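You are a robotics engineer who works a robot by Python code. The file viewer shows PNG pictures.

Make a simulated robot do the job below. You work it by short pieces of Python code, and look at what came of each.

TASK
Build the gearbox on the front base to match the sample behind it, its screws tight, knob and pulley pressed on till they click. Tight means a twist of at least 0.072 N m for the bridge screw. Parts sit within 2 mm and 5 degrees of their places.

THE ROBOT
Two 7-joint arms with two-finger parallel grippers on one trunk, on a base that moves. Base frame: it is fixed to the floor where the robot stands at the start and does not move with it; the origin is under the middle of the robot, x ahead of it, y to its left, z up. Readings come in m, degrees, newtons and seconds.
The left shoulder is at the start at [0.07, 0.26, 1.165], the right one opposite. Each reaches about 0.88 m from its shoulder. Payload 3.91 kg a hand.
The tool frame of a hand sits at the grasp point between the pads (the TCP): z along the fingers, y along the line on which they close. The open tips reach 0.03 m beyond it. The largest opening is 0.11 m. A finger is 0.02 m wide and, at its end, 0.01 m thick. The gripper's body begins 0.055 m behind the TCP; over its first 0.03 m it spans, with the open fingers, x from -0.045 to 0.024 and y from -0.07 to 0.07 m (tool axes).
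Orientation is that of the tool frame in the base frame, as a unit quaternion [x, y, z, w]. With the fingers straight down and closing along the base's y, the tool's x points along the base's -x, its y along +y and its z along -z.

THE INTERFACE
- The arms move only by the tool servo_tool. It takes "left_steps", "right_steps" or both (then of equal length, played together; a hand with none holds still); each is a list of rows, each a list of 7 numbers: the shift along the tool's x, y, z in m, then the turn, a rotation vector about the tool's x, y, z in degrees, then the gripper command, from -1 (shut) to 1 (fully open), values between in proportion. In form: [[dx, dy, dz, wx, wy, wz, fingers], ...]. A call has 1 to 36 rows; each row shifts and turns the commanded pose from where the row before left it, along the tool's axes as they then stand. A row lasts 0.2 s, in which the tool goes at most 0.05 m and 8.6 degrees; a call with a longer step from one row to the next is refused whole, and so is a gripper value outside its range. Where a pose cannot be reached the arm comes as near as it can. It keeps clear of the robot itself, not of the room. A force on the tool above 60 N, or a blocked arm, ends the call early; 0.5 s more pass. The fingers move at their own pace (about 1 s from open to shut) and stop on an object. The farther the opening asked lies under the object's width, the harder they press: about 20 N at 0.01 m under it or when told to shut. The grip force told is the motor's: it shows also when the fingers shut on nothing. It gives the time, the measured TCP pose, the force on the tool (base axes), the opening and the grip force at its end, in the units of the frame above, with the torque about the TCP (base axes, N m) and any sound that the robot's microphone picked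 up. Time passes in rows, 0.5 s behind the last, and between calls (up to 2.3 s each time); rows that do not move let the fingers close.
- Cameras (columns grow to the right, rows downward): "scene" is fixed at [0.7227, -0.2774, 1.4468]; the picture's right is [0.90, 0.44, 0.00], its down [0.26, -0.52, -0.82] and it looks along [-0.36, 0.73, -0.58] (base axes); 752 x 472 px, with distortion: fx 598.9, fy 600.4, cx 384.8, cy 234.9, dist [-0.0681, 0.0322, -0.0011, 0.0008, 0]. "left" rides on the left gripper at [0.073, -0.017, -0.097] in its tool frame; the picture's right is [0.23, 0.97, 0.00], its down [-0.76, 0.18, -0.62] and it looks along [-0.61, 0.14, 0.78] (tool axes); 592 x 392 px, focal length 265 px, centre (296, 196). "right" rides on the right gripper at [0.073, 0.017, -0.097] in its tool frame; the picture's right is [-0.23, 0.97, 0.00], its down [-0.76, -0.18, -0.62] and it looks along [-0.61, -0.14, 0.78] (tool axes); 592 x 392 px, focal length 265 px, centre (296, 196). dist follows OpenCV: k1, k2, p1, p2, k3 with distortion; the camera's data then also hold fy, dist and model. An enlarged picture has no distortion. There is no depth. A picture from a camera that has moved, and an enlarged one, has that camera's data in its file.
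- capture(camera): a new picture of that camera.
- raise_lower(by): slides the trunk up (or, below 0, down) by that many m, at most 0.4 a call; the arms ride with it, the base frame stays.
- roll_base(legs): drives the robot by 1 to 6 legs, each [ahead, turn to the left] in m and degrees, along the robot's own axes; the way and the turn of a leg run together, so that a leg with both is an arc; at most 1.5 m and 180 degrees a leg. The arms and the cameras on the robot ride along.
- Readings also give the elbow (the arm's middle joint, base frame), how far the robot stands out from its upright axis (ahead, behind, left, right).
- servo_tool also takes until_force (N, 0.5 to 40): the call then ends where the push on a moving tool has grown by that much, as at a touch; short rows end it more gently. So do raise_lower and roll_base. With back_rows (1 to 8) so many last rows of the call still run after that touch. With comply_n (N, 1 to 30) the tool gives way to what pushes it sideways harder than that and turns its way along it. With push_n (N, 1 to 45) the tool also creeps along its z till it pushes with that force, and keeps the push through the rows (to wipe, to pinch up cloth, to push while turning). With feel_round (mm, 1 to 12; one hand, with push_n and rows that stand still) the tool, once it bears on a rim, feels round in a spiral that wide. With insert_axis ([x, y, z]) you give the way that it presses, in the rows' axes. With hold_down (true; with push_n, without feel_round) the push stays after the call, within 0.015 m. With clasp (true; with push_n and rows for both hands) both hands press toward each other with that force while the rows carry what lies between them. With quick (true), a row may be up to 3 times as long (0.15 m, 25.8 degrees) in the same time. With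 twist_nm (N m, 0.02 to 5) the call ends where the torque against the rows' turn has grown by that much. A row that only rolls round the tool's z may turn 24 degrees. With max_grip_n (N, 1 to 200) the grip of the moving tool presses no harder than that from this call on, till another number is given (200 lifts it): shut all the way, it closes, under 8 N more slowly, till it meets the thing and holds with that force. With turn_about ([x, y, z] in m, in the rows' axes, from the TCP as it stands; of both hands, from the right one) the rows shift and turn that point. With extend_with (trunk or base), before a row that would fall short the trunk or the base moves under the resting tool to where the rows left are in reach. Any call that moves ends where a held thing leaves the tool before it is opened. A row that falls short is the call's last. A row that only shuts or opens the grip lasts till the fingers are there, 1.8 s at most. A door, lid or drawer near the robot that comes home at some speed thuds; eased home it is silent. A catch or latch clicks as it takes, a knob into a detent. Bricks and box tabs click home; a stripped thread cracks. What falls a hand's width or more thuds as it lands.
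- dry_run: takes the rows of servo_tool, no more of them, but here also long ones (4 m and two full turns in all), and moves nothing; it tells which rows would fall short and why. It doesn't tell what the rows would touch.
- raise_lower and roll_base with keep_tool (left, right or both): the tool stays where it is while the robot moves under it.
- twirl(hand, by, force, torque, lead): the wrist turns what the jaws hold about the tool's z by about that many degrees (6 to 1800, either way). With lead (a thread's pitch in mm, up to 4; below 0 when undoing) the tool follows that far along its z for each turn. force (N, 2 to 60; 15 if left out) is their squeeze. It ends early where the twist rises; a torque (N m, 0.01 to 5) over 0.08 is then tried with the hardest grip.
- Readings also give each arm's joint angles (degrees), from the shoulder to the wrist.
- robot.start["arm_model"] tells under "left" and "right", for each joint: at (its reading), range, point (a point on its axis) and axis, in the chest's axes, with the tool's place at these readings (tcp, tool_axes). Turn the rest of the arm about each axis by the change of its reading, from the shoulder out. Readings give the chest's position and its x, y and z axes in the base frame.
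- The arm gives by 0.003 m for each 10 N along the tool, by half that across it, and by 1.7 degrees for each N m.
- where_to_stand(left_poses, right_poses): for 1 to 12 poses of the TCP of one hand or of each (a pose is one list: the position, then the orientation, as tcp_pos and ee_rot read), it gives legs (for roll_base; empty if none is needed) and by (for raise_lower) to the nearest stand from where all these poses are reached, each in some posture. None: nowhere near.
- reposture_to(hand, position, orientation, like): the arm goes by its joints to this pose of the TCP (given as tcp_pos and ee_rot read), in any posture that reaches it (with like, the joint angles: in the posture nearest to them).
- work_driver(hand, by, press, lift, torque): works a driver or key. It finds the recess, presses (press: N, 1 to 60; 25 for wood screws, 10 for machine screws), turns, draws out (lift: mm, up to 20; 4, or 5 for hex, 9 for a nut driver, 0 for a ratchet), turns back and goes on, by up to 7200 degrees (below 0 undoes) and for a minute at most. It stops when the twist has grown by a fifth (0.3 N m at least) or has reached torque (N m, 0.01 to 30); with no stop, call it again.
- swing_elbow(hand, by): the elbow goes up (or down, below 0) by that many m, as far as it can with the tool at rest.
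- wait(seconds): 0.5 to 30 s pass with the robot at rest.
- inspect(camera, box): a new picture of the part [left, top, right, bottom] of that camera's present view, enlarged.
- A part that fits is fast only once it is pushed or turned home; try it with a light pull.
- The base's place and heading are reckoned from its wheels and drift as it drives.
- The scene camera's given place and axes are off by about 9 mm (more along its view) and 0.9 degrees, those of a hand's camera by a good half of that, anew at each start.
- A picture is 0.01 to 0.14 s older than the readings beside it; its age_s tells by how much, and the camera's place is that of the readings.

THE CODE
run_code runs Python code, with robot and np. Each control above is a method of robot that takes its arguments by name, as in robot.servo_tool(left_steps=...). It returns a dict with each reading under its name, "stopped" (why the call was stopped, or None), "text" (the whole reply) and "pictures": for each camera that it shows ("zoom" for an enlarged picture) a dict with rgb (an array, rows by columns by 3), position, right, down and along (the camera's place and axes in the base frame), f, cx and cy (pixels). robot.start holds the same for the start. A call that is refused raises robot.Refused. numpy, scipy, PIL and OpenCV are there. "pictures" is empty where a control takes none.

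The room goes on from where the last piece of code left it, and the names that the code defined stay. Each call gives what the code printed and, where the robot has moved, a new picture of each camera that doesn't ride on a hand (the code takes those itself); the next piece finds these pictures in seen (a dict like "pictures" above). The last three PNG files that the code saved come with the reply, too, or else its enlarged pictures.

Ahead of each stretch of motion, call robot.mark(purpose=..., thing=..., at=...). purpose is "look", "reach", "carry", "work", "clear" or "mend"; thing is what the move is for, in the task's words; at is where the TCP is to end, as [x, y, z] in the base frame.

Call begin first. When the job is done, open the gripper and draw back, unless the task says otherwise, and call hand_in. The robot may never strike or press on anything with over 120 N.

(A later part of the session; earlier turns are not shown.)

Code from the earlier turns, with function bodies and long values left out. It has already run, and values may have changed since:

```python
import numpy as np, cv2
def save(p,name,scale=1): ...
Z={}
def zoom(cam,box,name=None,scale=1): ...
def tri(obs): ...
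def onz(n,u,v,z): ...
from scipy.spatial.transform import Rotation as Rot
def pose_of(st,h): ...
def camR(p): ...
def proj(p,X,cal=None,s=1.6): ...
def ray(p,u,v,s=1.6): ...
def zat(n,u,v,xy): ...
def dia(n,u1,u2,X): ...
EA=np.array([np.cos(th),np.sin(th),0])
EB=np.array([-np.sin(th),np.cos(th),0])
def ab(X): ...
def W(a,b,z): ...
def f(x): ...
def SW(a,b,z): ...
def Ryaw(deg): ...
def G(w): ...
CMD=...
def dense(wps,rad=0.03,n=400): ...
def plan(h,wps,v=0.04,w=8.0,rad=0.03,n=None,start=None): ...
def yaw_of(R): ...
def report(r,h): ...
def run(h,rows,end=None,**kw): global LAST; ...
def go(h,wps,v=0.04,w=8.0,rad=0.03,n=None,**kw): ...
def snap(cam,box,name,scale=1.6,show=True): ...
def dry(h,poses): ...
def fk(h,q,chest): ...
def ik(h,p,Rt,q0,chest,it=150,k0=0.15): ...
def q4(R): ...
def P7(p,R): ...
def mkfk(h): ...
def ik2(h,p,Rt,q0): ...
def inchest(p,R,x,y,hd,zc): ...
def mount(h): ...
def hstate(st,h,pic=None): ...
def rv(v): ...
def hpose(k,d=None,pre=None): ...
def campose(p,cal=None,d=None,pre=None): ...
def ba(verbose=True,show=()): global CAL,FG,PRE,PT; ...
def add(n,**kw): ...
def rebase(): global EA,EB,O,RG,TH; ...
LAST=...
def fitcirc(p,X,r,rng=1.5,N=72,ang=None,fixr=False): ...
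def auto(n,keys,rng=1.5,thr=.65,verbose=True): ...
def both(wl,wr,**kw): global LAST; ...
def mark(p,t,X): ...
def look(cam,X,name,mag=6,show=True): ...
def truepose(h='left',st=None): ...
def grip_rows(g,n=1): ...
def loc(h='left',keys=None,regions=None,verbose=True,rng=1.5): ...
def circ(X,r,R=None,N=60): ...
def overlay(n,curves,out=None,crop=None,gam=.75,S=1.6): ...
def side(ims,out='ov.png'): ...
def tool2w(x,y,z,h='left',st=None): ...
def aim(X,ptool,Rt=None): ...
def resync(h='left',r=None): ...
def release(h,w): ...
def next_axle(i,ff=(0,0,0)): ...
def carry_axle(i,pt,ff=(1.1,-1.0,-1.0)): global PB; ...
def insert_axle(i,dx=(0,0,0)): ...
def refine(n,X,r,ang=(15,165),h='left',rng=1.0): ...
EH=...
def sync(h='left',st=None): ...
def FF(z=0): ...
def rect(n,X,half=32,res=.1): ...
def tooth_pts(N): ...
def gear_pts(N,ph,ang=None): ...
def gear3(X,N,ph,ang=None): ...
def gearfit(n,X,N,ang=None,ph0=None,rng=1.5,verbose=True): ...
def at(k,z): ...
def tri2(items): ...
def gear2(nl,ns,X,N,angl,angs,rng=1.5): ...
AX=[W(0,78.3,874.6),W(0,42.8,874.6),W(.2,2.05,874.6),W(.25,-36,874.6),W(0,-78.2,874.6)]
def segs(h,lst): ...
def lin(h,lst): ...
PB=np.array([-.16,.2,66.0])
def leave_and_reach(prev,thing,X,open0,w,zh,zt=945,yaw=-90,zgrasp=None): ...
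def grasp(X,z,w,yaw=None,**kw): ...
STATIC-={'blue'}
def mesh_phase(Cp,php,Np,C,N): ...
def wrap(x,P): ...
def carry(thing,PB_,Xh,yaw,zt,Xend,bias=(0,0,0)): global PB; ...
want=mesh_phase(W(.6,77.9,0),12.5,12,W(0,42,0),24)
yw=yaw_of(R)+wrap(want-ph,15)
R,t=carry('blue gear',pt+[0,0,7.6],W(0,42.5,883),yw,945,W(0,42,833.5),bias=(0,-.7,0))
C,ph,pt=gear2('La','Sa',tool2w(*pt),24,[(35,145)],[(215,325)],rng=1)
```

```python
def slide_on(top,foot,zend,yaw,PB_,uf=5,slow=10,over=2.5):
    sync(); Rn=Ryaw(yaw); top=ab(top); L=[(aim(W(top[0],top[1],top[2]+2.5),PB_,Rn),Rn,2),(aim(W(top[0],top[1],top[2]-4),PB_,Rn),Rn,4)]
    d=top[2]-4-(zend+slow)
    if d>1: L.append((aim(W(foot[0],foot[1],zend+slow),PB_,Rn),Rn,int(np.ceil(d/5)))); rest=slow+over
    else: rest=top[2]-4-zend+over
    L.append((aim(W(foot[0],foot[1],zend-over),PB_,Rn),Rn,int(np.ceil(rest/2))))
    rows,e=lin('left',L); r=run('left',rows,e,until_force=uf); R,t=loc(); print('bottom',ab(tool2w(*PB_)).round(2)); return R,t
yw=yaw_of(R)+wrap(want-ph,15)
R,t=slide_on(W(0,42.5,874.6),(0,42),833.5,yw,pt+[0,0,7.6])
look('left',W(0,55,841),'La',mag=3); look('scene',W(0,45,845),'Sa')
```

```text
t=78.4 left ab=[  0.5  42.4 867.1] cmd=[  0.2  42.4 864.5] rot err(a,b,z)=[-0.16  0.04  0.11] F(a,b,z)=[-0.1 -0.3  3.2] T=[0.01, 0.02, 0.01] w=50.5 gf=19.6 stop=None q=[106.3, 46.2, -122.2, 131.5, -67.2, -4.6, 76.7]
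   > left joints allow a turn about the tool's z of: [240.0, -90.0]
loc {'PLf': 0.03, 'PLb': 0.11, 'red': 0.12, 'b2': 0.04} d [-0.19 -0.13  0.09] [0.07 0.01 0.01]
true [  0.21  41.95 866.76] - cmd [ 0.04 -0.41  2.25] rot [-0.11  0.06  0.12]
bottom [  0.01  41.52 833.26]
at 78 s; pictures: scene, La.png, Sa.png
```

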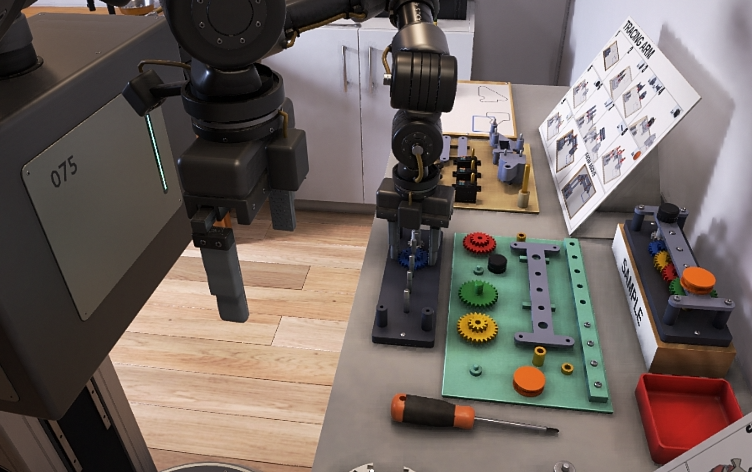

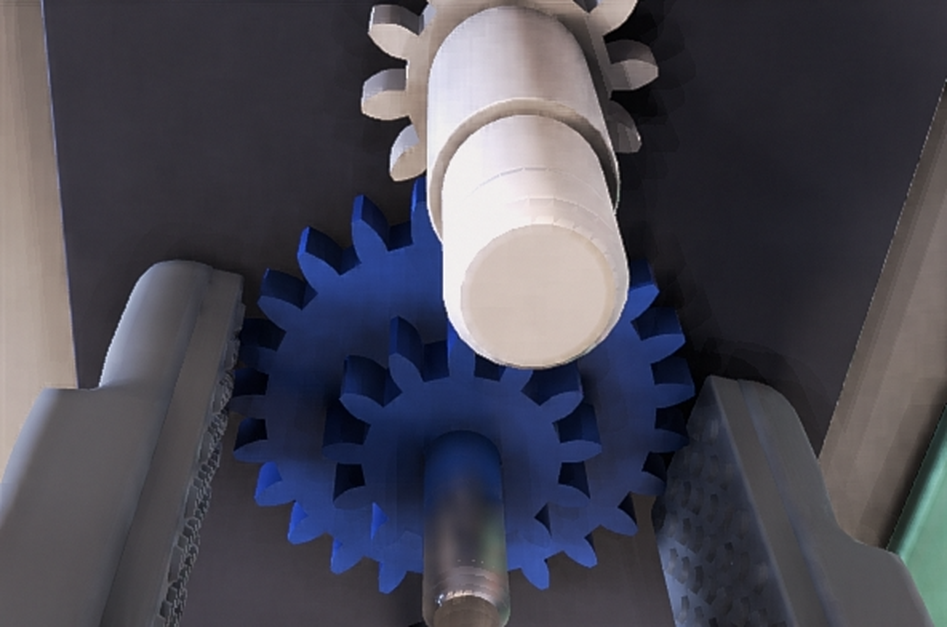

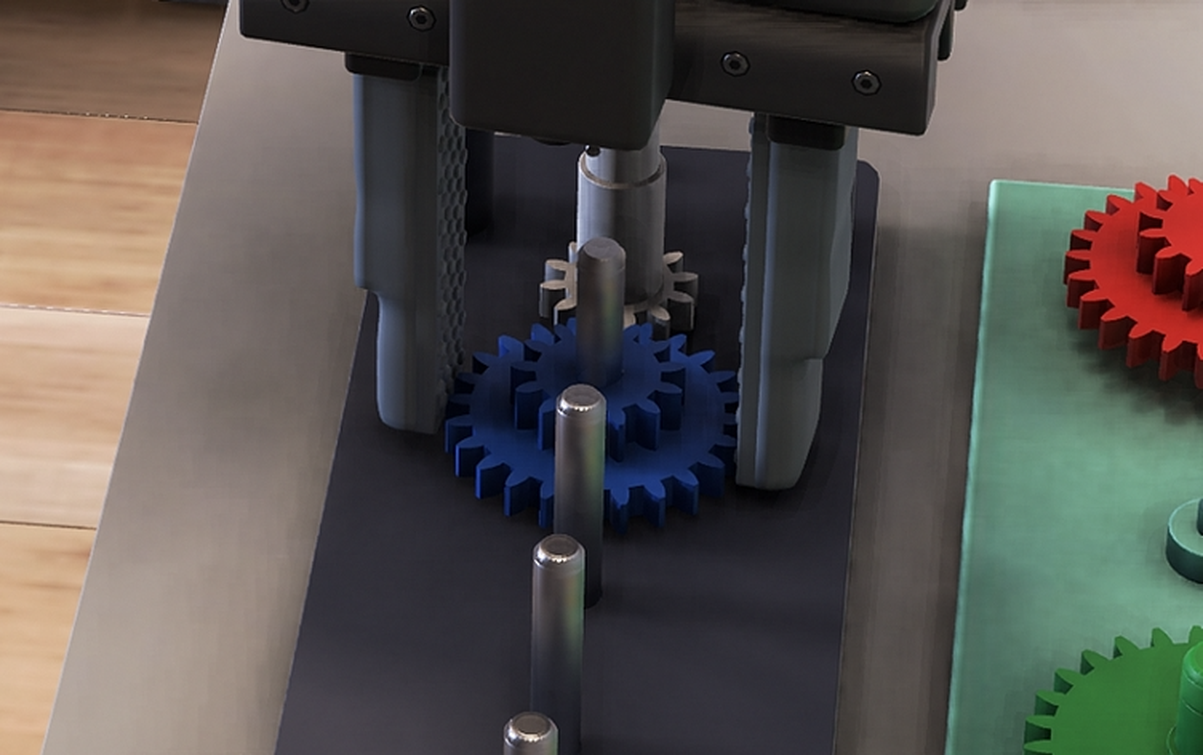

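```python
R,t=leave_and_reach('blue gear','short spacer',PT['spS'],62,21,880,zt=935,yaw=-90,zgrasp=857)
look('left',at('spS',833),'La',mag=3); look('scene',W(0,20,850),'Sa')
Cb,phb=gearfit('Sa',W(0,42,849.1),13,ang=[(-40,70),(110,240)],rng=1); gearfit('Sa',W(0,42,841.1),24,ang=[(150,255),(280,390)],rng=1)
```

```text
t=79.2 left ab=[  1.9  43.  864.9] cmd=[  0.2  41.9 866.8] rot err(a,b,z)=[-0.05 -0.02 -0.01] F(a,b,z)=[ 0.4  0.7 -0.4] T=[-0.02, -0.01, 0.01] w=62.3 gf=0.0 stop=None q=[106.1, 46.2, -122.3, 131.5, -67.1, -4.8, 76.6]
   > left_mean force: [0.12, 0.23, 1.23]
   > right_mean force: [0.11, 0.07, -0.09]
   > left joints allow a turn about the tool's z of: [240.0, -90.0]
t=82.3 left ab=[ 223.1 -160.   881.4] cmd=[ 221.8 -160.7  880. ] rot err(a,b,z)=[-0.19 -0.13 -0.29] F(a,b,z)=[-0.   0.2 -0.2] T=[0.02, 0.01, 0.04] w=21.3 gf=0.1 stop=None q=[100.3, 4.1, -121.1, 64.7, -66.0, 21.8, 65.5]
   > left joints allow a turn about the tool's z of: [250.0, -110.0]
loc {'bRb': 0.01, 'bRf': 0.03, 'spS': 0.02, 'pulley': 0.06} d [ 0.09 -0.3  -0.46] [ 0.01 -0.01 -0.01]
true [ 222.93 -162.11  880.08] - cmd [ 1.1  -1.36  0.08] rot [-0.2  -0.23 -0.25]
Sa N 13 score 2.24 centre [ -0.03  41.46 849.1 ] phase 12.83
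Sa N 24 score 2.38 centre [  0.02  41.49 841.1 ] phase 14.65
at 82 s; pictures: scene, La.png, Sa.png
```

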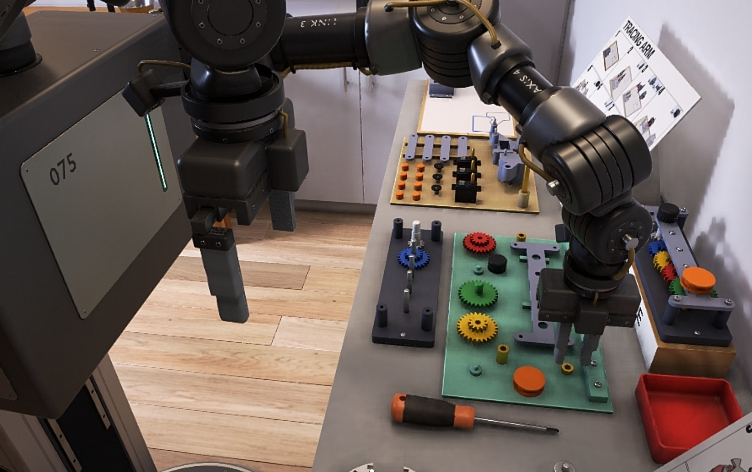

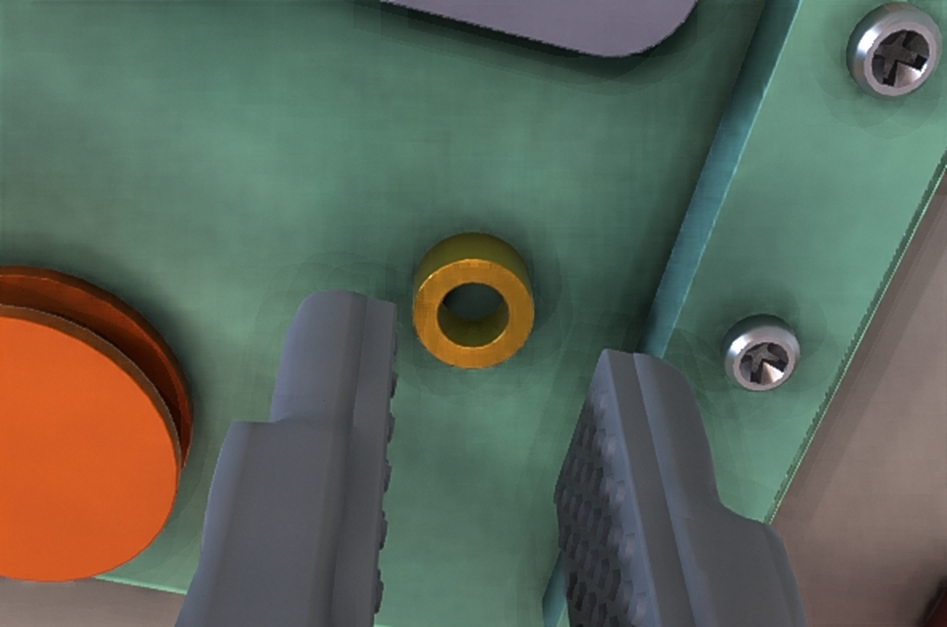

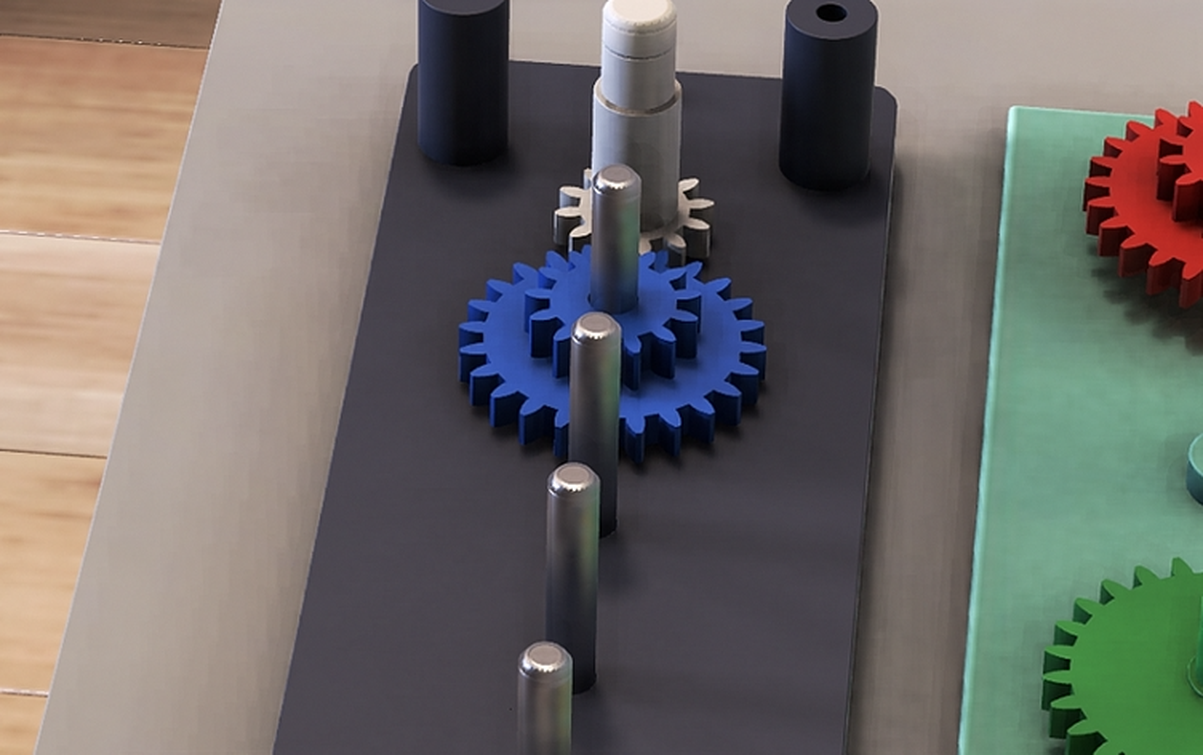

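```python
e1=ab(onz('La',676,352,.8375)); print('rack edge',e1)
assert e1[0]>ab(PT['spS'])[0]+22.5
STATIC-={'spS'}
R,t=grasp(PT['spS']-EA*.0003,856.3,21,yaw=-90)
look('left',at('spS',833),'La',mag=5); look('scene',at('spS',833),'Sa')
def ring2(nl,ns,X,r,rng=1.5,angs=None):
    f1=fitcirc(Z[nl],X,r,rng); f2=fitcirc(Z[ns],X,r,rng,ang=angs); R,t=hpose(Z[nl]['k'])
    print([(ab(f[0]).round(2),round(f[1],2),round(f[2],2)) for f in (f1,f2)])
    C=tri2([(nl,f1[0]),(ns,f2[0])]) if f2[2]>.6 else f1[0]; pt=R.T@(C-t)*1000; print('ring',ab(C).round(2),'in tool',pt.round(2)); return C,pt
C,pt=ring2('La','Sa',PT['spS'],4.36)
```

```text
rack edge [ 246.5049 -157.3164  837.5   ]
t=84.2 left ab=[ 219.4 -158.2  856.6] cmd=[ 221.7 -160.2  856.3] rot err(a,b,z)=[-0.2   0.28  0.29] F(a,b,z)=[ 1.1  0.2 -1.3] T=[0.0, 0.0, -0.01] w=14.0 gf=20.0 stop=None q=[97.8, 4.4, -121.3, 64.2, -64.9, 20.3, 65.7]
   > left joints allow a turn about the tool's z of: [250.0, -120.0]
loc {'bRb': 0.02, 'bRf': 0.01, 'pulley': 0.02} d [ 0.21 -0.07 -0.04] [ 0.01 -0.   -0.02]
true [ 219.99 -159.06  856.3 ] - cmd [-1.66  1.19 -0.  ] rot [-0.2   0.28  0.25]
[(array([ 221.35, -159.59,  833.16]), np.float64(5.85), np.float64(0.46)), (array([ 221.22, -160.02,  833.16]), np.float64(5.83), np.float64(0.49))]
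ring [ 221.35 -159.59  833.16] in tool [-0.46  1.47 23.13]
at 84 s; pictures: scene, La.png, Sa.png
```

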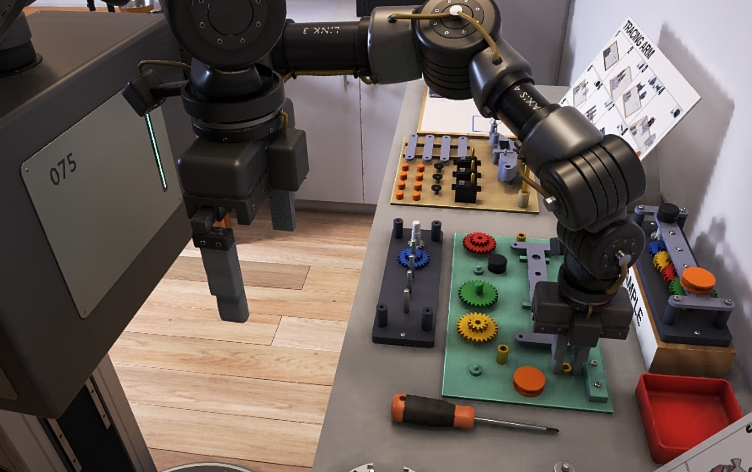

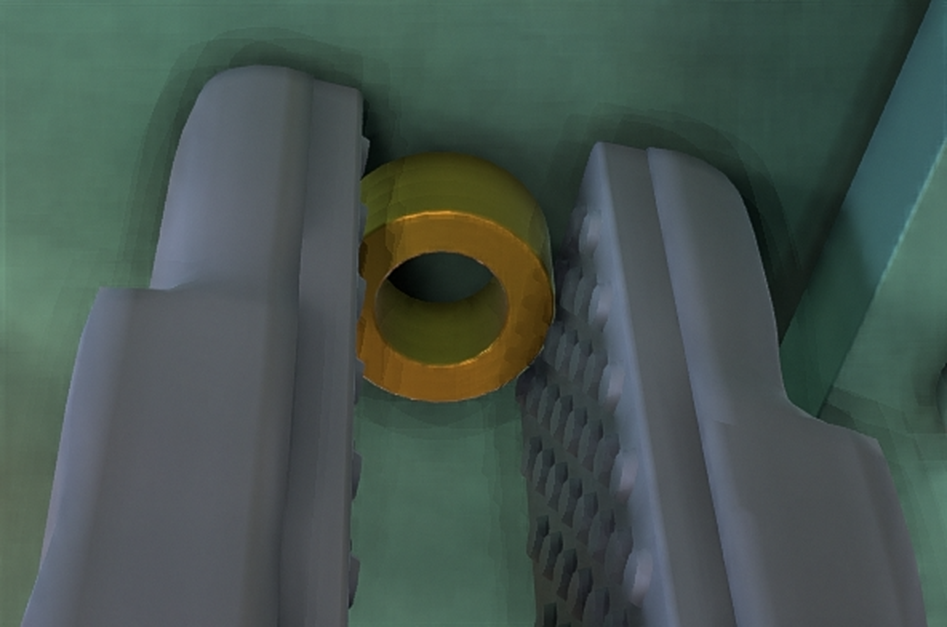

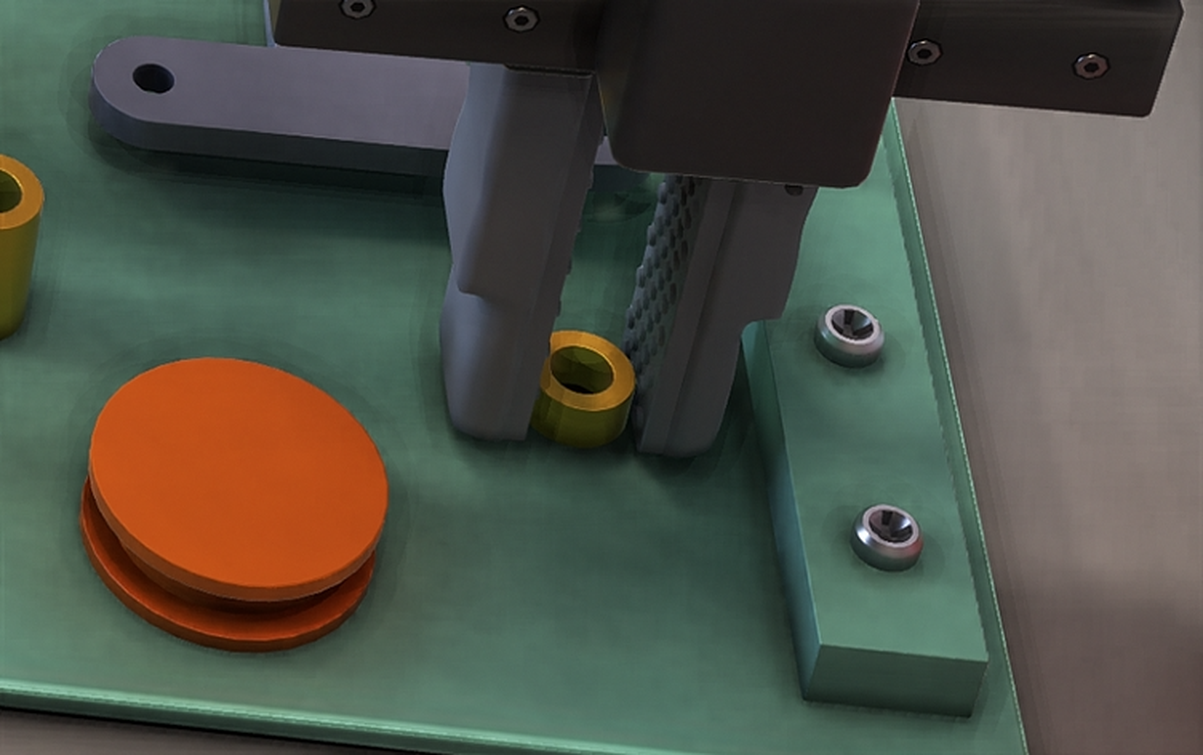

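```python
C,pt=ring2('La','Sa',tool2w(-.8,0,23.1),4.36)
AX[2]=onz('S8b',633.7,92.7,.8746)
R,t=carry('short spacer',pt+[0,0,8.2],W(.2,2,882),-90,940,W(0,2,833.5))
look('left',tool2w(0,0,26),'La',mag=4); look('scene',tool2w(0,0,30),'Sa')
C,pt=ring2('La','Sa',tool2w(*pt),4.36)
```

```text
[(array([ 219.72, -160.2 ,  833.2 ]), np.float64(4.35), np.float64(1.0)), (array([ 219.5 , -160.12,  833.2 ]), np.float64(4.34), np.float64(0.96))]
ring [ 219.6  -160.15  833.25] in tool [-1.01 -0.28 23.05]
t=87.1 left ab=[  0.2   3.8 912.6] cmd=[ -0.4   2.7 913.3] rot err(a,b,z)=[ 0.23 -0.12 -0.19] F(a,b,z)=[ 0.   0.  -0.6] T=[-0.01, 0.0, -0.02] w=14.0 gf=19.6 stop=None q=[109.4, 40.5, -115.3, 134.4, -71.2, 1.9, 94.0]
   > left joints allow a turn about the tool's z of: [260.0, -70.0]
loc {'b1': 0.03, 'b2': 0.04, 'b3': 0.04} d [ 0.19 -0.99 -0.08] [-0.02  0.   -0.06]
true [  0.33   2.42 911.98] - cmd [ 0.71 -0.3  -1.27] rot [ 0.26 -0.11 -0.24]
[(array([  0.17,   1.56, 888.93]), np.float64(4.43), np.float64(0.94)), (array([  0.05,   1.01, 888.93]), np.float64(4.35), np.float64(0.97))]
ring [  0.11   1.39 888.66] in tool [-1.14 -0.25 23.32]
at 87 s; pictures: scene, La.png, Sa.png
```

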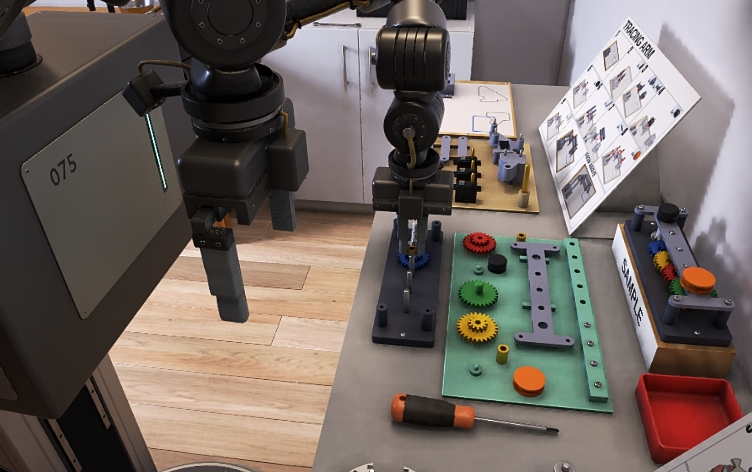

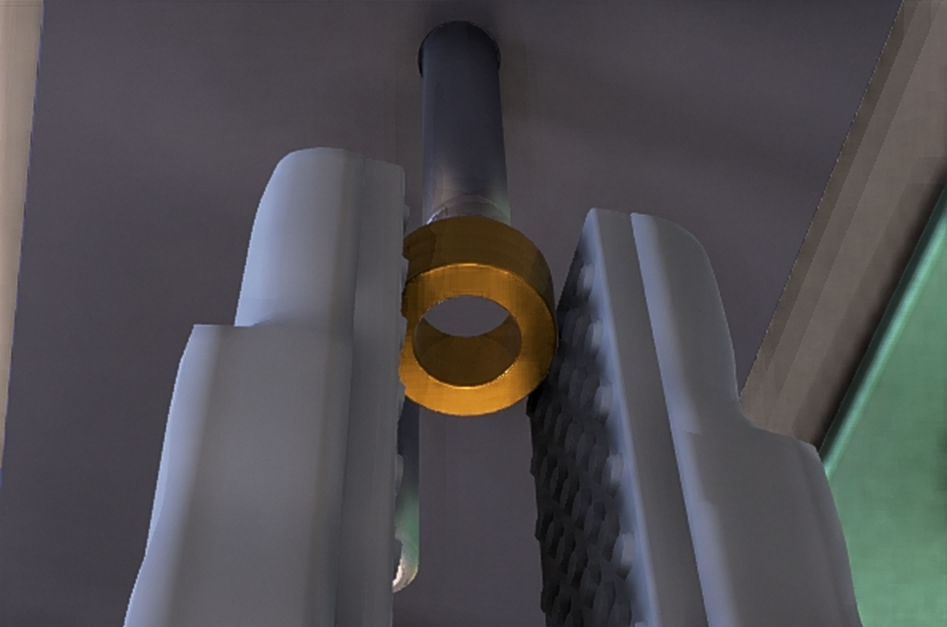

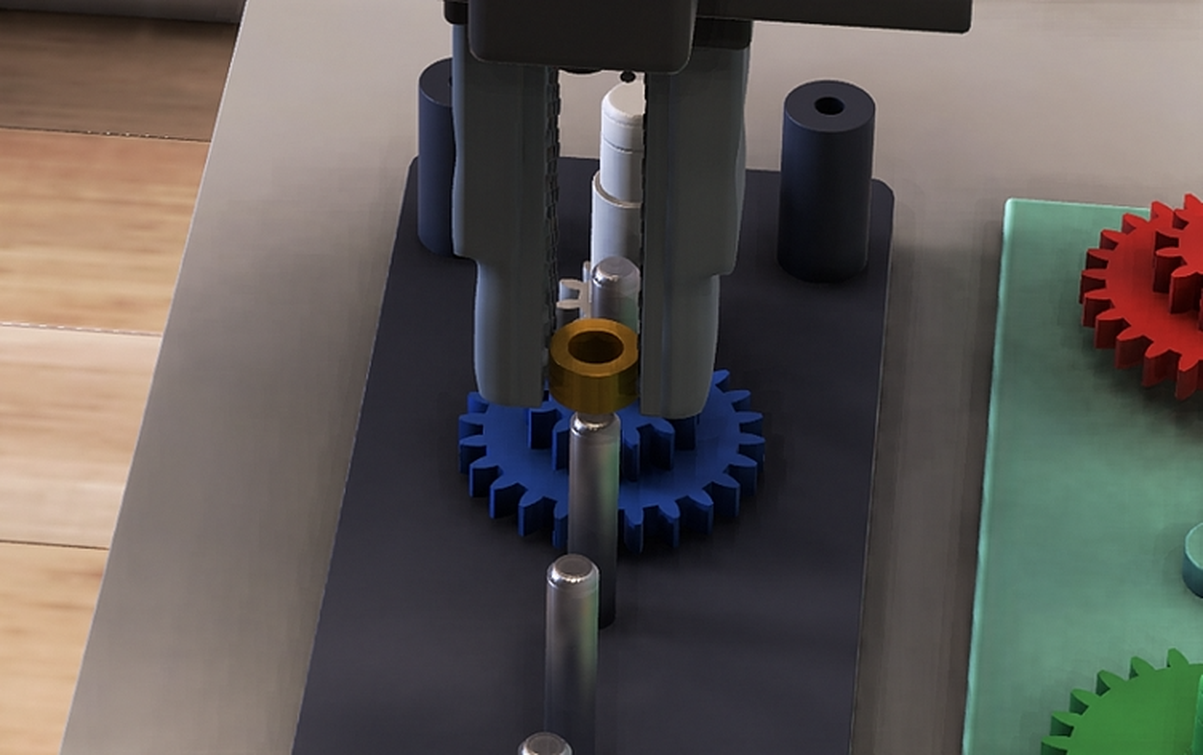

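```python
R,t=slide_on(AX[2],(0,2),833.5,-90,pt+[0,0,8.2],slow=5,over=.8)
B=ab(tool2w(*(pt+[0,0,8.2])))
if B[2]<835.5:
    R,t=leave_and_reach('short spacer','yellow gear',PT['yellow'],24,69,882,zt=935,yaw=-87.6,zgrasp=860)
    look('left',at('yellow',840),'La',mag=3); look('scene',W(0,0,850),'Sa')
    Cb,phb=gearfit('Sa',W(0,42,849.1),13,ang=[(-40,70),(110,240)],rng=1); gearfit('La',at('yellow',838.9),27,ang=[(30,150)],rng=1)
```

```text
t=90.7 left ab=[  1.1   3.9 865.2] cmd=[  0.3   3.1 864.2] rot err(a,b,z)=[ 0.23 -0.12  0.22] F(a,b,z)=[-1.1 -0.7  0.1] T=[-0.01, 0.0, -0.01] w=14.0 gf=19.7 stop=None q=[103.3, 39.8, -118.1, 131.8, -68.9, -5.1, 92.1]
   > left joints allow a turn about the tool's z of: [260.0, -80.0]
loc {'b2': 0.01} d [ 0.14 -0.15  0.29] [ 0.   -0.03 -0.02]
true [  0.95   3.39 865.06] - cmd [0.7  0.25 0.84] rot [ 0.22 -0.14  0.24]
bottom [  0.78   2.38 833.54]
t=91.3 left ab=[  1.4   3.9 865. ] cmd=[  0.9   3.4 865.1] rot err(a,b,z)=[ 0.    0.02 -0.02] F(a,b,z)=[ 0.1 -0.8  0.6] T=[0.01, -0.01, 0.01] w=24.1 gf=0.0 stop=None q=[103.3, 39.8, -118.1, 131.7, -68.9, -5.1, 92.0]
   > left_mean force: [0.3, -0.1, -0.12]
   > right_mean force: [0.13, 0.01, -0.21]
   > left joints allow a turn about the tool's z of: [260.0, -80.0]
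t=93.6 left ab=[ 102.7 -102.7  882.4] cmd=[ 103.5 -102.7  882. ] rot err(a,b,z)=[-0.23  0.12 -0.37] F(a,b,z)=[-0.3 -0.8  0.3] T=[0.0, 0.0, 0.01] w=69.3 gf=0.0 stop=None q=[102.7, 21.7, -114.6, 105.0, -67.6, 6.6, 87.3]
   > left joints allow a turn about the tool's z of: [270.0, -80.0]
loc {'PRb': 0.08, 'yellow': 0.07, 'b2': 0.06, 'b3': 0.01, 'b4': 0.01, 'bRb': 0.04} d [-0.19  0.01 -0.11] [-0.03  0.05 -0.03]
true [ 102.93 -102.94  882.31] - cmd [-0.61 -0.25  0.31] rot [-0.28  0.19 -0.39]
Sa N 13 score 2.17 centre [ -0.02  41.47 849.1 ] phase 12.95
La N 27 score 2.54 centre [ 102.78 -102.53  838.9 ] phase 2.53
at 94 s; pictures: scene, La.png, Sa.png
```

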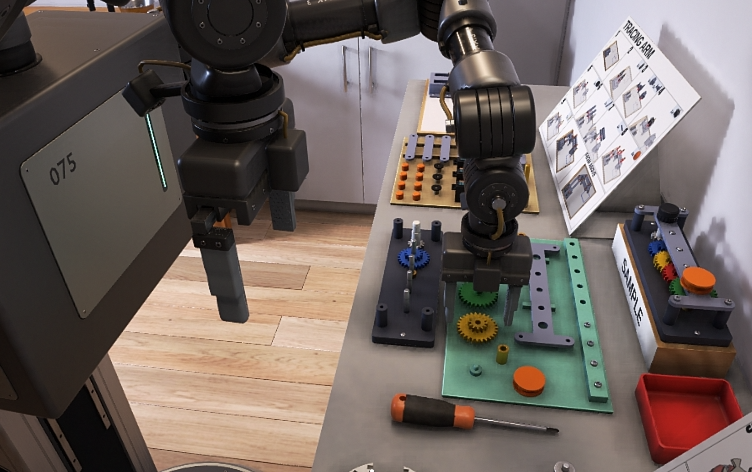

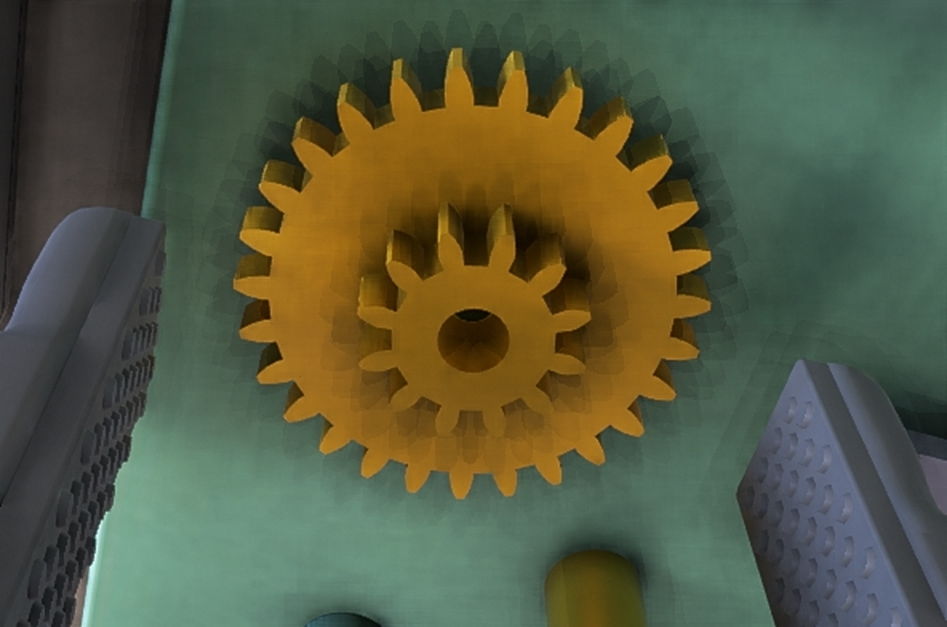

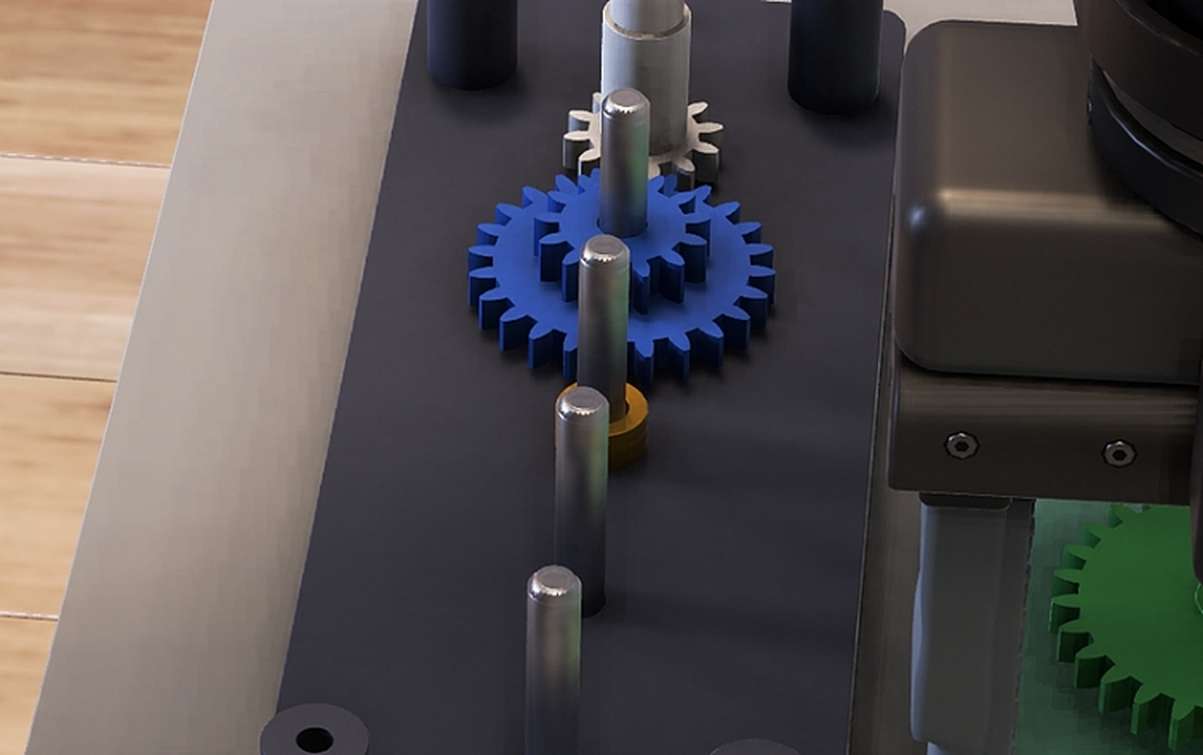

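```python
AX[2]=onz('Sa',604.7,245.7,.8746); AX[3]=onz('Sa',582.7,397.7,.8746); AX[4]=onz('Sa',554.7,577.7,.8746); print([ab(x).round(1) for x in AX])
STATIC-={'yellow'}
R,t=grasp(PT['yellow'],860,65,yaw=-87.5)
look('left',at('yellow',840),'La',mag=3,show=False); look('scene',at('yellow',840),'Sa',show=False)
C,ph,pt=gear2('La','Sa',tool2w(0,0,(t[2]-.8388)*1000),27,[(35,145)],[(215,325)],rng=1.5); print('yaw',yaw_of(R))
want=mesh_phase(Cb,phb,13,W(.2,2,0),27); yw=yaw_of(R)+wrap(want-ph,360/27); print(want,yw)
assert LAST['left_gripper_width']>.05 and np.abs(pt[:2]).max()<3
R,t=carry('yellow gear',pt+[0,0,7.6],AX[2]+[0,0,.008],yw,940,W(0,2,841.7))
look('left',tool2w(0,0,24),'La',mag=3); look('scene',tool2w(0,0,30),'Sa')
C,ph,pt=gear2('La','Sa',tool2w(*pt),27,[(35,145)],[(215,325)],rng=1); print('yaw',yaw_of(R))
```

```text
[array([ -0. ,  78.3, 874.6]), array([ -0. ,  42.8, 874.6]), array([  0.1,   2.4, 874.6]), array([  0.1, -35.7, 874.6]), array([ -0.1, -77.7, 874.6])]
t=95.7 left ab=[ 103.5 -103.1  859.6] cmd=[ 102.8 -102.6  860. ] rot err(a,b,z)=[ 0.21 -0.28  0.1 ] F(a,b,z)=[-0.6  0.  -0.6] T=[0.01, 0.06, 0.01] w=56.5 gf=20.2 stop=None q=[101.6, 20.6, -117.1, 104.2, -65.4, 4.8, 87.9]
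   > left joints allow a turn about the tool's z of: [270.0, -80.0]
loc {'PRb': 0.04, 'b3': 0.04, 'b4': 0.02, 'bRb': 0.05} d [-0.57  0.35  0.58] [ 0.03  0.02 -0.03]
true [ 103.08 -103.21  859.98] - cmd [ 0.25 -0.64 -0.02] rot [ 0.24 -0.22  0.08]
La N 27 score 2.7 centre [ 102.98 -102.3   838.8 ] phase 2.49
Sa N 27 score 2.62 centre [ 102.94 -102.27  838.8 ] phase 2.52
gear [ 102.96 -102.29  838.82] phase 2.5 in tool [ 0.85 -0.17 21.16]
yaw -87.41974848883845
7.561933785224948 -82.36114339596716
t=97.8 left ab=[ -0.8   0.7 909.2] cmd=[  0.5   0.7 911.4] rot err(a,b,z)=[-0.22  0.27  0.02] F(a,b,z)=[-0.2  0.8  0. ] T=[-0.04, 0.03, 0.01] w=56.5 gf=20.1 stop=None q=[108.7, 40.6, -114.8, 134.5, -71.2, 1.8, 102.1]
   > left joints allow a turn about the tool's z of: [270.0, -70.0]
loc {'red': 0.02, 'b1': 0.04, 'b2': 0.05, 'b3': 0.01} d [-0.28  0.46  0.3 ] [ 0.04 -0.01  0.01]
true [ -1.25   0.14 909.13] - cmd [-1.77 -0.6  -2.23] rot [-0.25  0.16  0.05]
La N 27 score 2.31 centre [ -1.58   0.98 887.96] phase 7.76
Sa N 27 score 2.25 centre [ -1.8    1.36 887.96] phase 7.22
gear [ -1.71   1.1  888.18] phase 7.49 in tool [ 1.09 -0.25 20.94]
yaw -82.31272052446369
at 98 s; pictures: scene, La.png, Sa.png
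```

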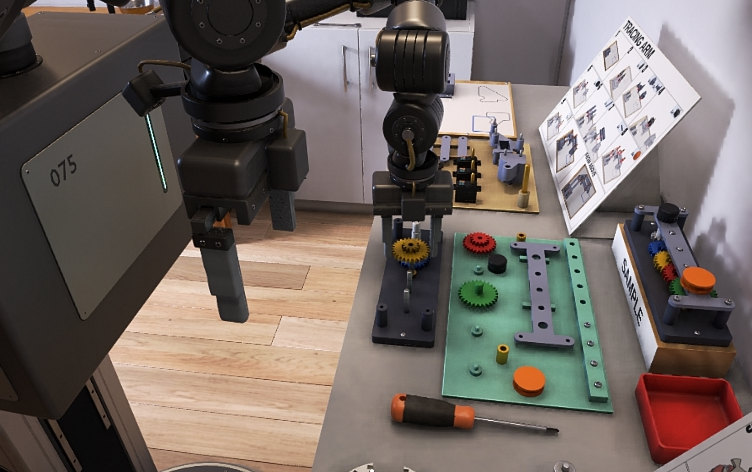

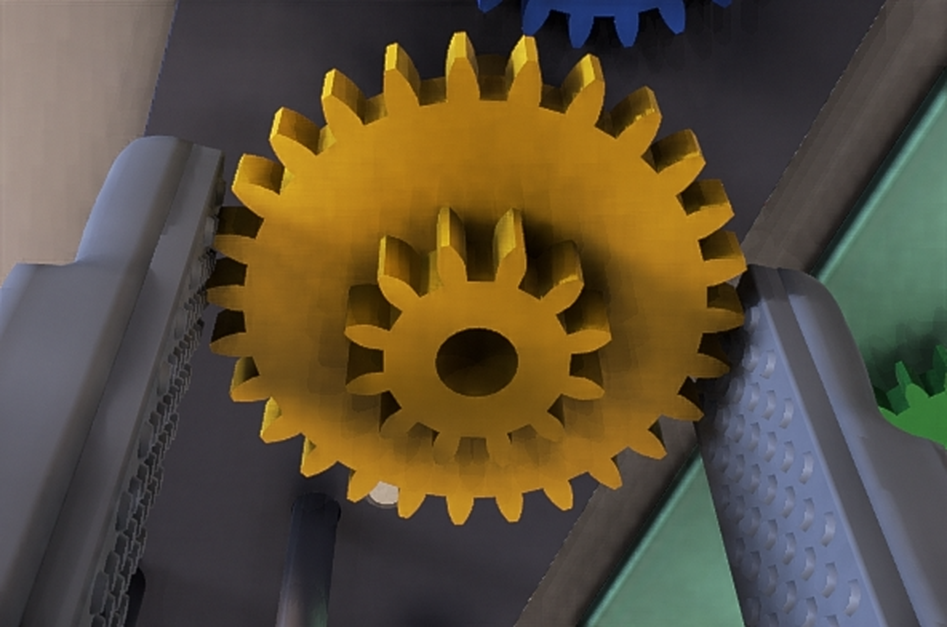

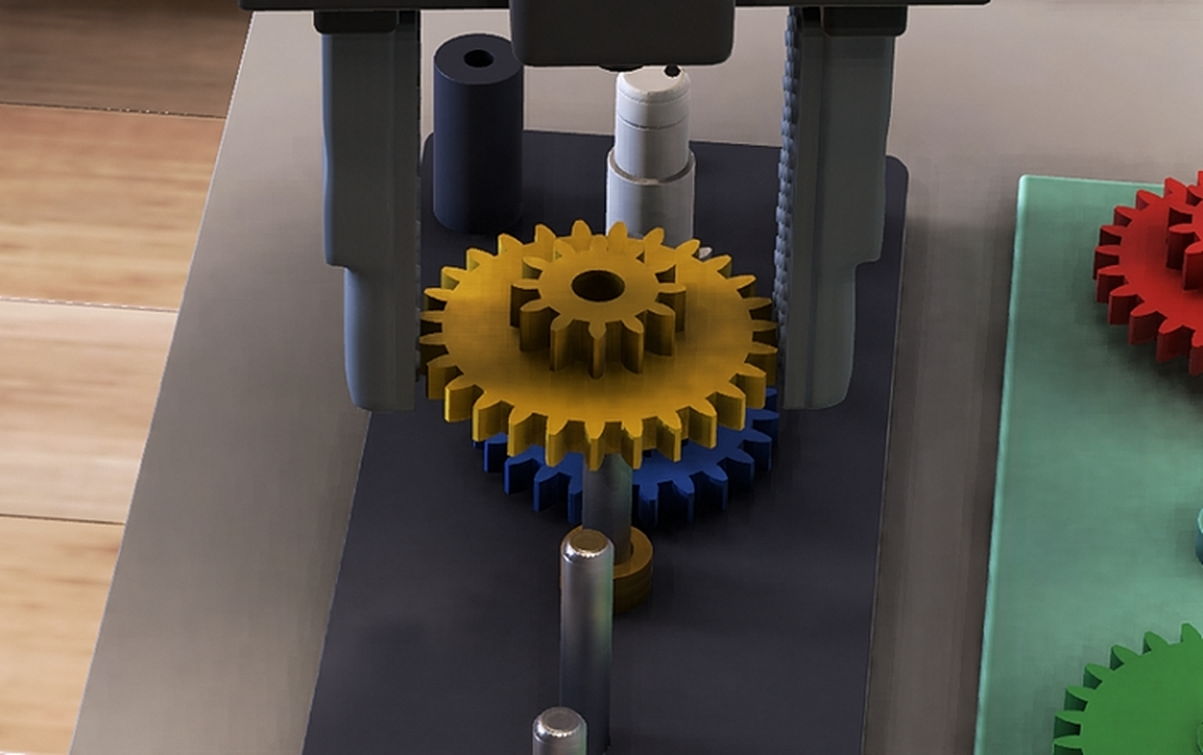

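```python
yw=yaw_of(R)+wrap(want-ph,360/27)
R,t=slide_on(AX[2]-EB*.0002,(.1,2),841.7,yw,pt+[0,0,7.6],over=1.5)
B=ab(tool2w(*(pt+[0,0,7.6]))); look('scene',W(0,10,850),'Sb')
if B[2]<843:
    R,t=leave_and_reach('yellow gear','middle spacer',PT['spM']-EB*.0035,68,24,880,zt=940,yaw=-90,zgrasp=861)
    look('left',at('spM',840),'La',mag=3); look('scene',W(0,0,850),'Sa')
    Cy,phy=gearfit('Sa',W(0,2,857.3),12,ang=[(-40,70),(110,240)],rng=1); gearfit('Sa',W(0,2,849.3),27,ang=[(150,255),(280,390)],rng=1)
```

```text
t=99.7 left ab=[  1.1   3.2 903.4] cmd=[  0.5   0.9 868.7] rot err(a,b,z)=[ 0.4  -0.12  0.06] F(a,b,z)=[-0.5 -0.3 -0.2] T=[-0.01, 0.02, 0.0] w=56.5 gf=19.7 stop=stopped in row 7 (left hand): the force on the tool changed by as much as was asked; the commanded pose now lies on the row's line, as far along as the tool got q=[107.8, 40.5, -115.1, 133.9, -71.5, 0.5, 101.6]
   > left joints allow a turn about the tool's z of: [270.0, -70.0]
   > stopped in row 7 (left hand): the force on the tool changed by as much as was asked; the commanded pose now lies on the row's line, as far along as the tool got
loc {'red': 0.02, 'b1': 0.02, 'b2': 0.02} d [ 0.47 -0.38  0.05] [-0.   -0.02 -0.02]
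true [  1.28   2.57 903.04] - cmd [ 0.79  1.62 34.29] rot [ 0.36 -0.19  0.01]
bottom [  0.98   3.8  874.5 ]
at 100 s; pictures: scene, Sb.png
```

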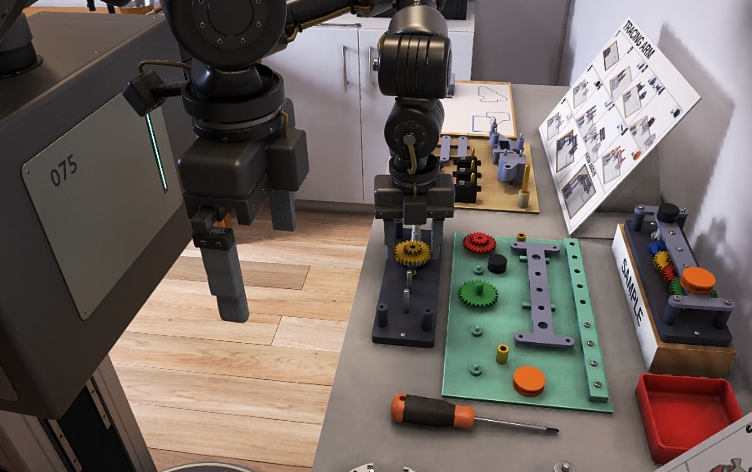

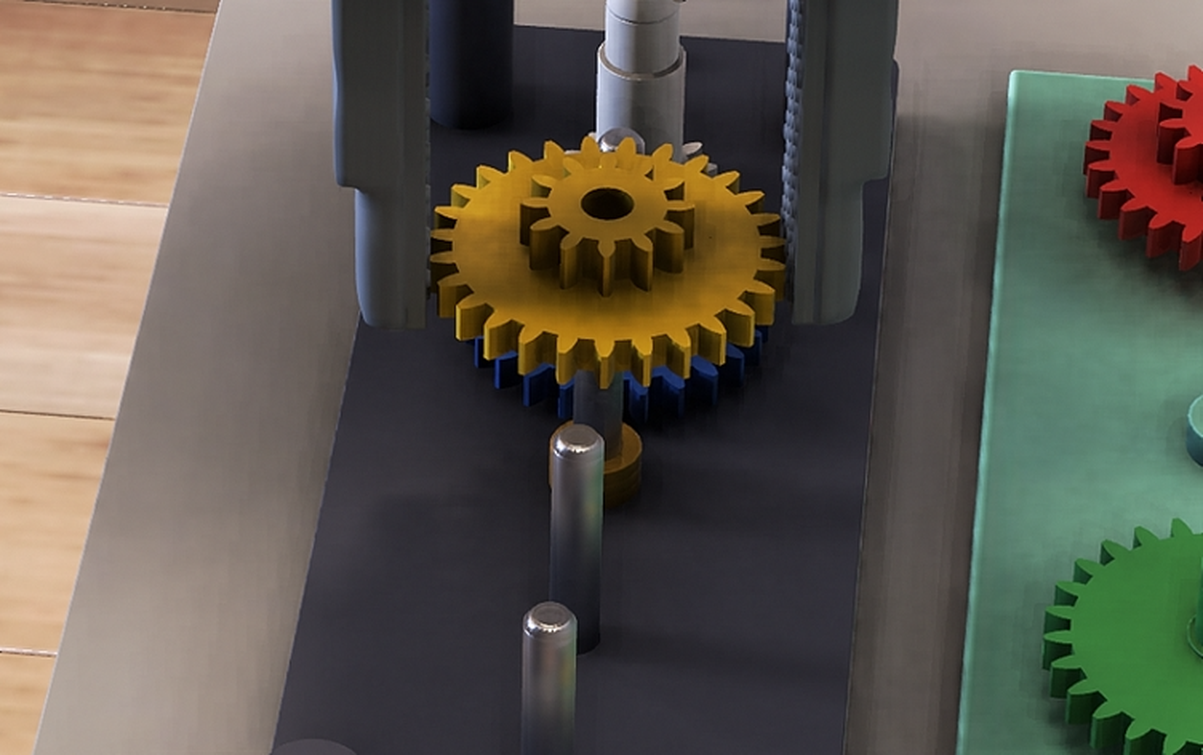

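```python
look('left',tool2w(0,0,24),'La',mag=3); look('scene',tool2w(0,0,30),'Sa',show=False)
C,ph,pt=gear2('La','Sa',tool2w(*pt),27,[(35,145)],[(215,325)],rng=1); print('yaw',yaw_of(R))
cs=[circ(W(.1,2.2,z),4,N=30) for z in (850,857)]
side([overlay('Sa',cs,crop=(W(0,2,858),300))])
print(np.round(EH,1).T)
```

```text
La N 27 score 2.2 centre [  1.05   3.62 882.1 ] phase 7.71
Sa N 27 score 2.43 centre [  0.82   3.3  882.1 ] phase 8.03
gear [  0.95   3.53 881.96] phase 7.87 in tool [ 0.87 -0.29 21.08]
yaw -82.22952572149248
[[ 0.3 -0.6 -0.2  1.1  0.8  0.8  0.7  0.5  1.2  1.4 -0.6 -0.1  0.3 -0.1  0.   2.2  1.6 -0.5  0.4  1.3  1.   0.5  0.6  1.7  0.   0.7  1.4  0.8  1.1
  -0.7]
 [ 0.1  1.2 -0.2 -1.2 -1.6 -1.5 -1.  -0.4 -0.7 -3.1 -0.9 -1.6 -2.8 -2.9 -2.6 -3.4 -3.  -4.3 -3.8 -3.5 -3.4 -3.5 -3.9 -5.3 -4.1 -4.4 -4.1 -4.4 -5.
  -5.6]]
at 100 s; pictures: La.png, ov.png
```

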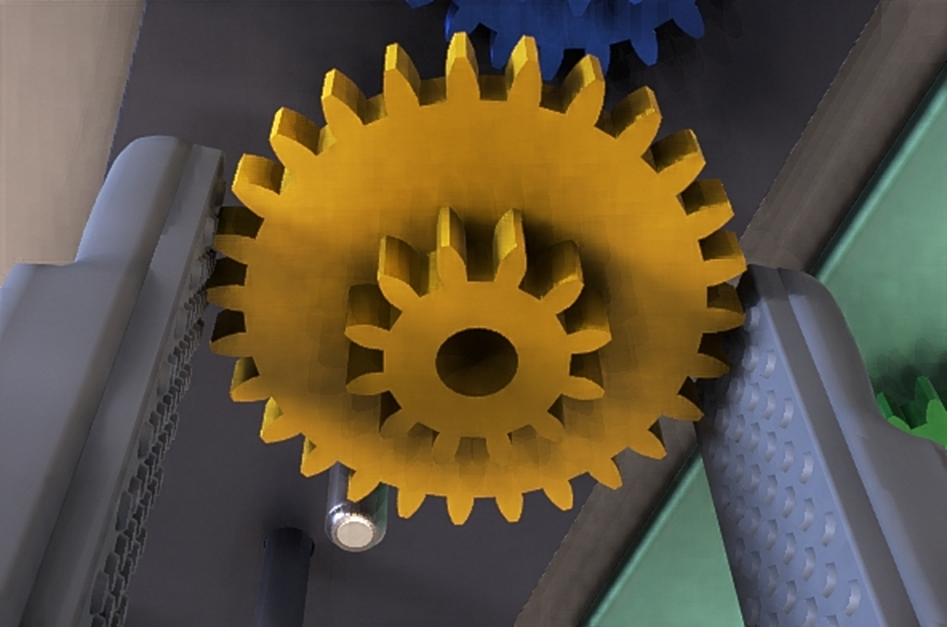

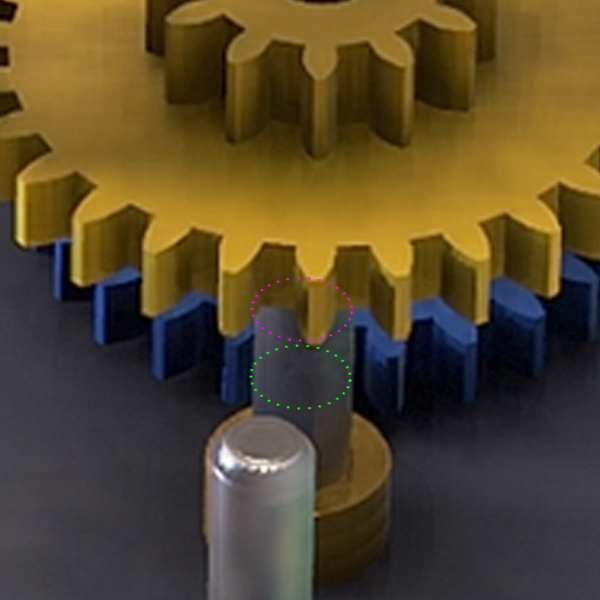

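```python
sync(); c=ab(CMD['left'][0]); Rn=Rot.from_euler('z',wrap(want-ph,360/27),degrees=True).as_matrix()@CMD['left'][1]; P_=pt+[0,0,7.6]
mark('mend','yellow gear',aim(W(0,2,841.7),P_,Rn))
L=[(aim(W(.2,2.3,875.6),P_,Rn),Rn,2),(aim(W(.2,2.3,870.5),P_,Rn),Rn,4),(aim(W(.1,2,851.5),P_,Rn),Rn,4),(aim(W(.1,2,840.2),P_,Rn),Rn,6)]
rows,e=lin('left',L); r=run('left',rows,e,until_force=5); R,t=loc(); B=ab(tool2w(*P_)); print('bottom',B)
look('scene',W(0,10,850),'Sb'); look('left',W(0,20,850),'Lb',mag=3)
```

```text
t=103.5 left ab=[ -0.2   1.  874.7] cmd=[  0.4   1.  868.9] rot err(a,b,z)=[-0.06 -0.01  0.35] F(a,b,z)=[-0.3 -0.4 -1.1] T=[-0.06, -0.03, -0.01] w=56.5 gf=19.4 stop=stopped in row 16 (left hand): the force on the tool changed by as much as was asked; the commanded pose now lies on the row's line, as far along as the tool got q=[103.2, 39.8, -116.0, 132.2, -70.5, -4.1, 100.5]
   > left joints allow a turn about the tool's z of: [270.0, -70.0]
   > stopped in row 16 (left hand): the force on the tool changed by as much as was asked; the commanded pose now lies on the row's line, as far along as the tool got
loc {'b2': 0.01} d [-0.1  -0.36 -0.17] [-0.01  0.02 -0.03]
true [  0.1    0.73 873.9 ] - cmd [-0.31 -0.26  5.03] rot [-0.1   0.    0.25]
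bottom [ -0.2106   1.6906 845.226 ]
at 103 s; pictures: scene, Sb.png, Lb.png
```

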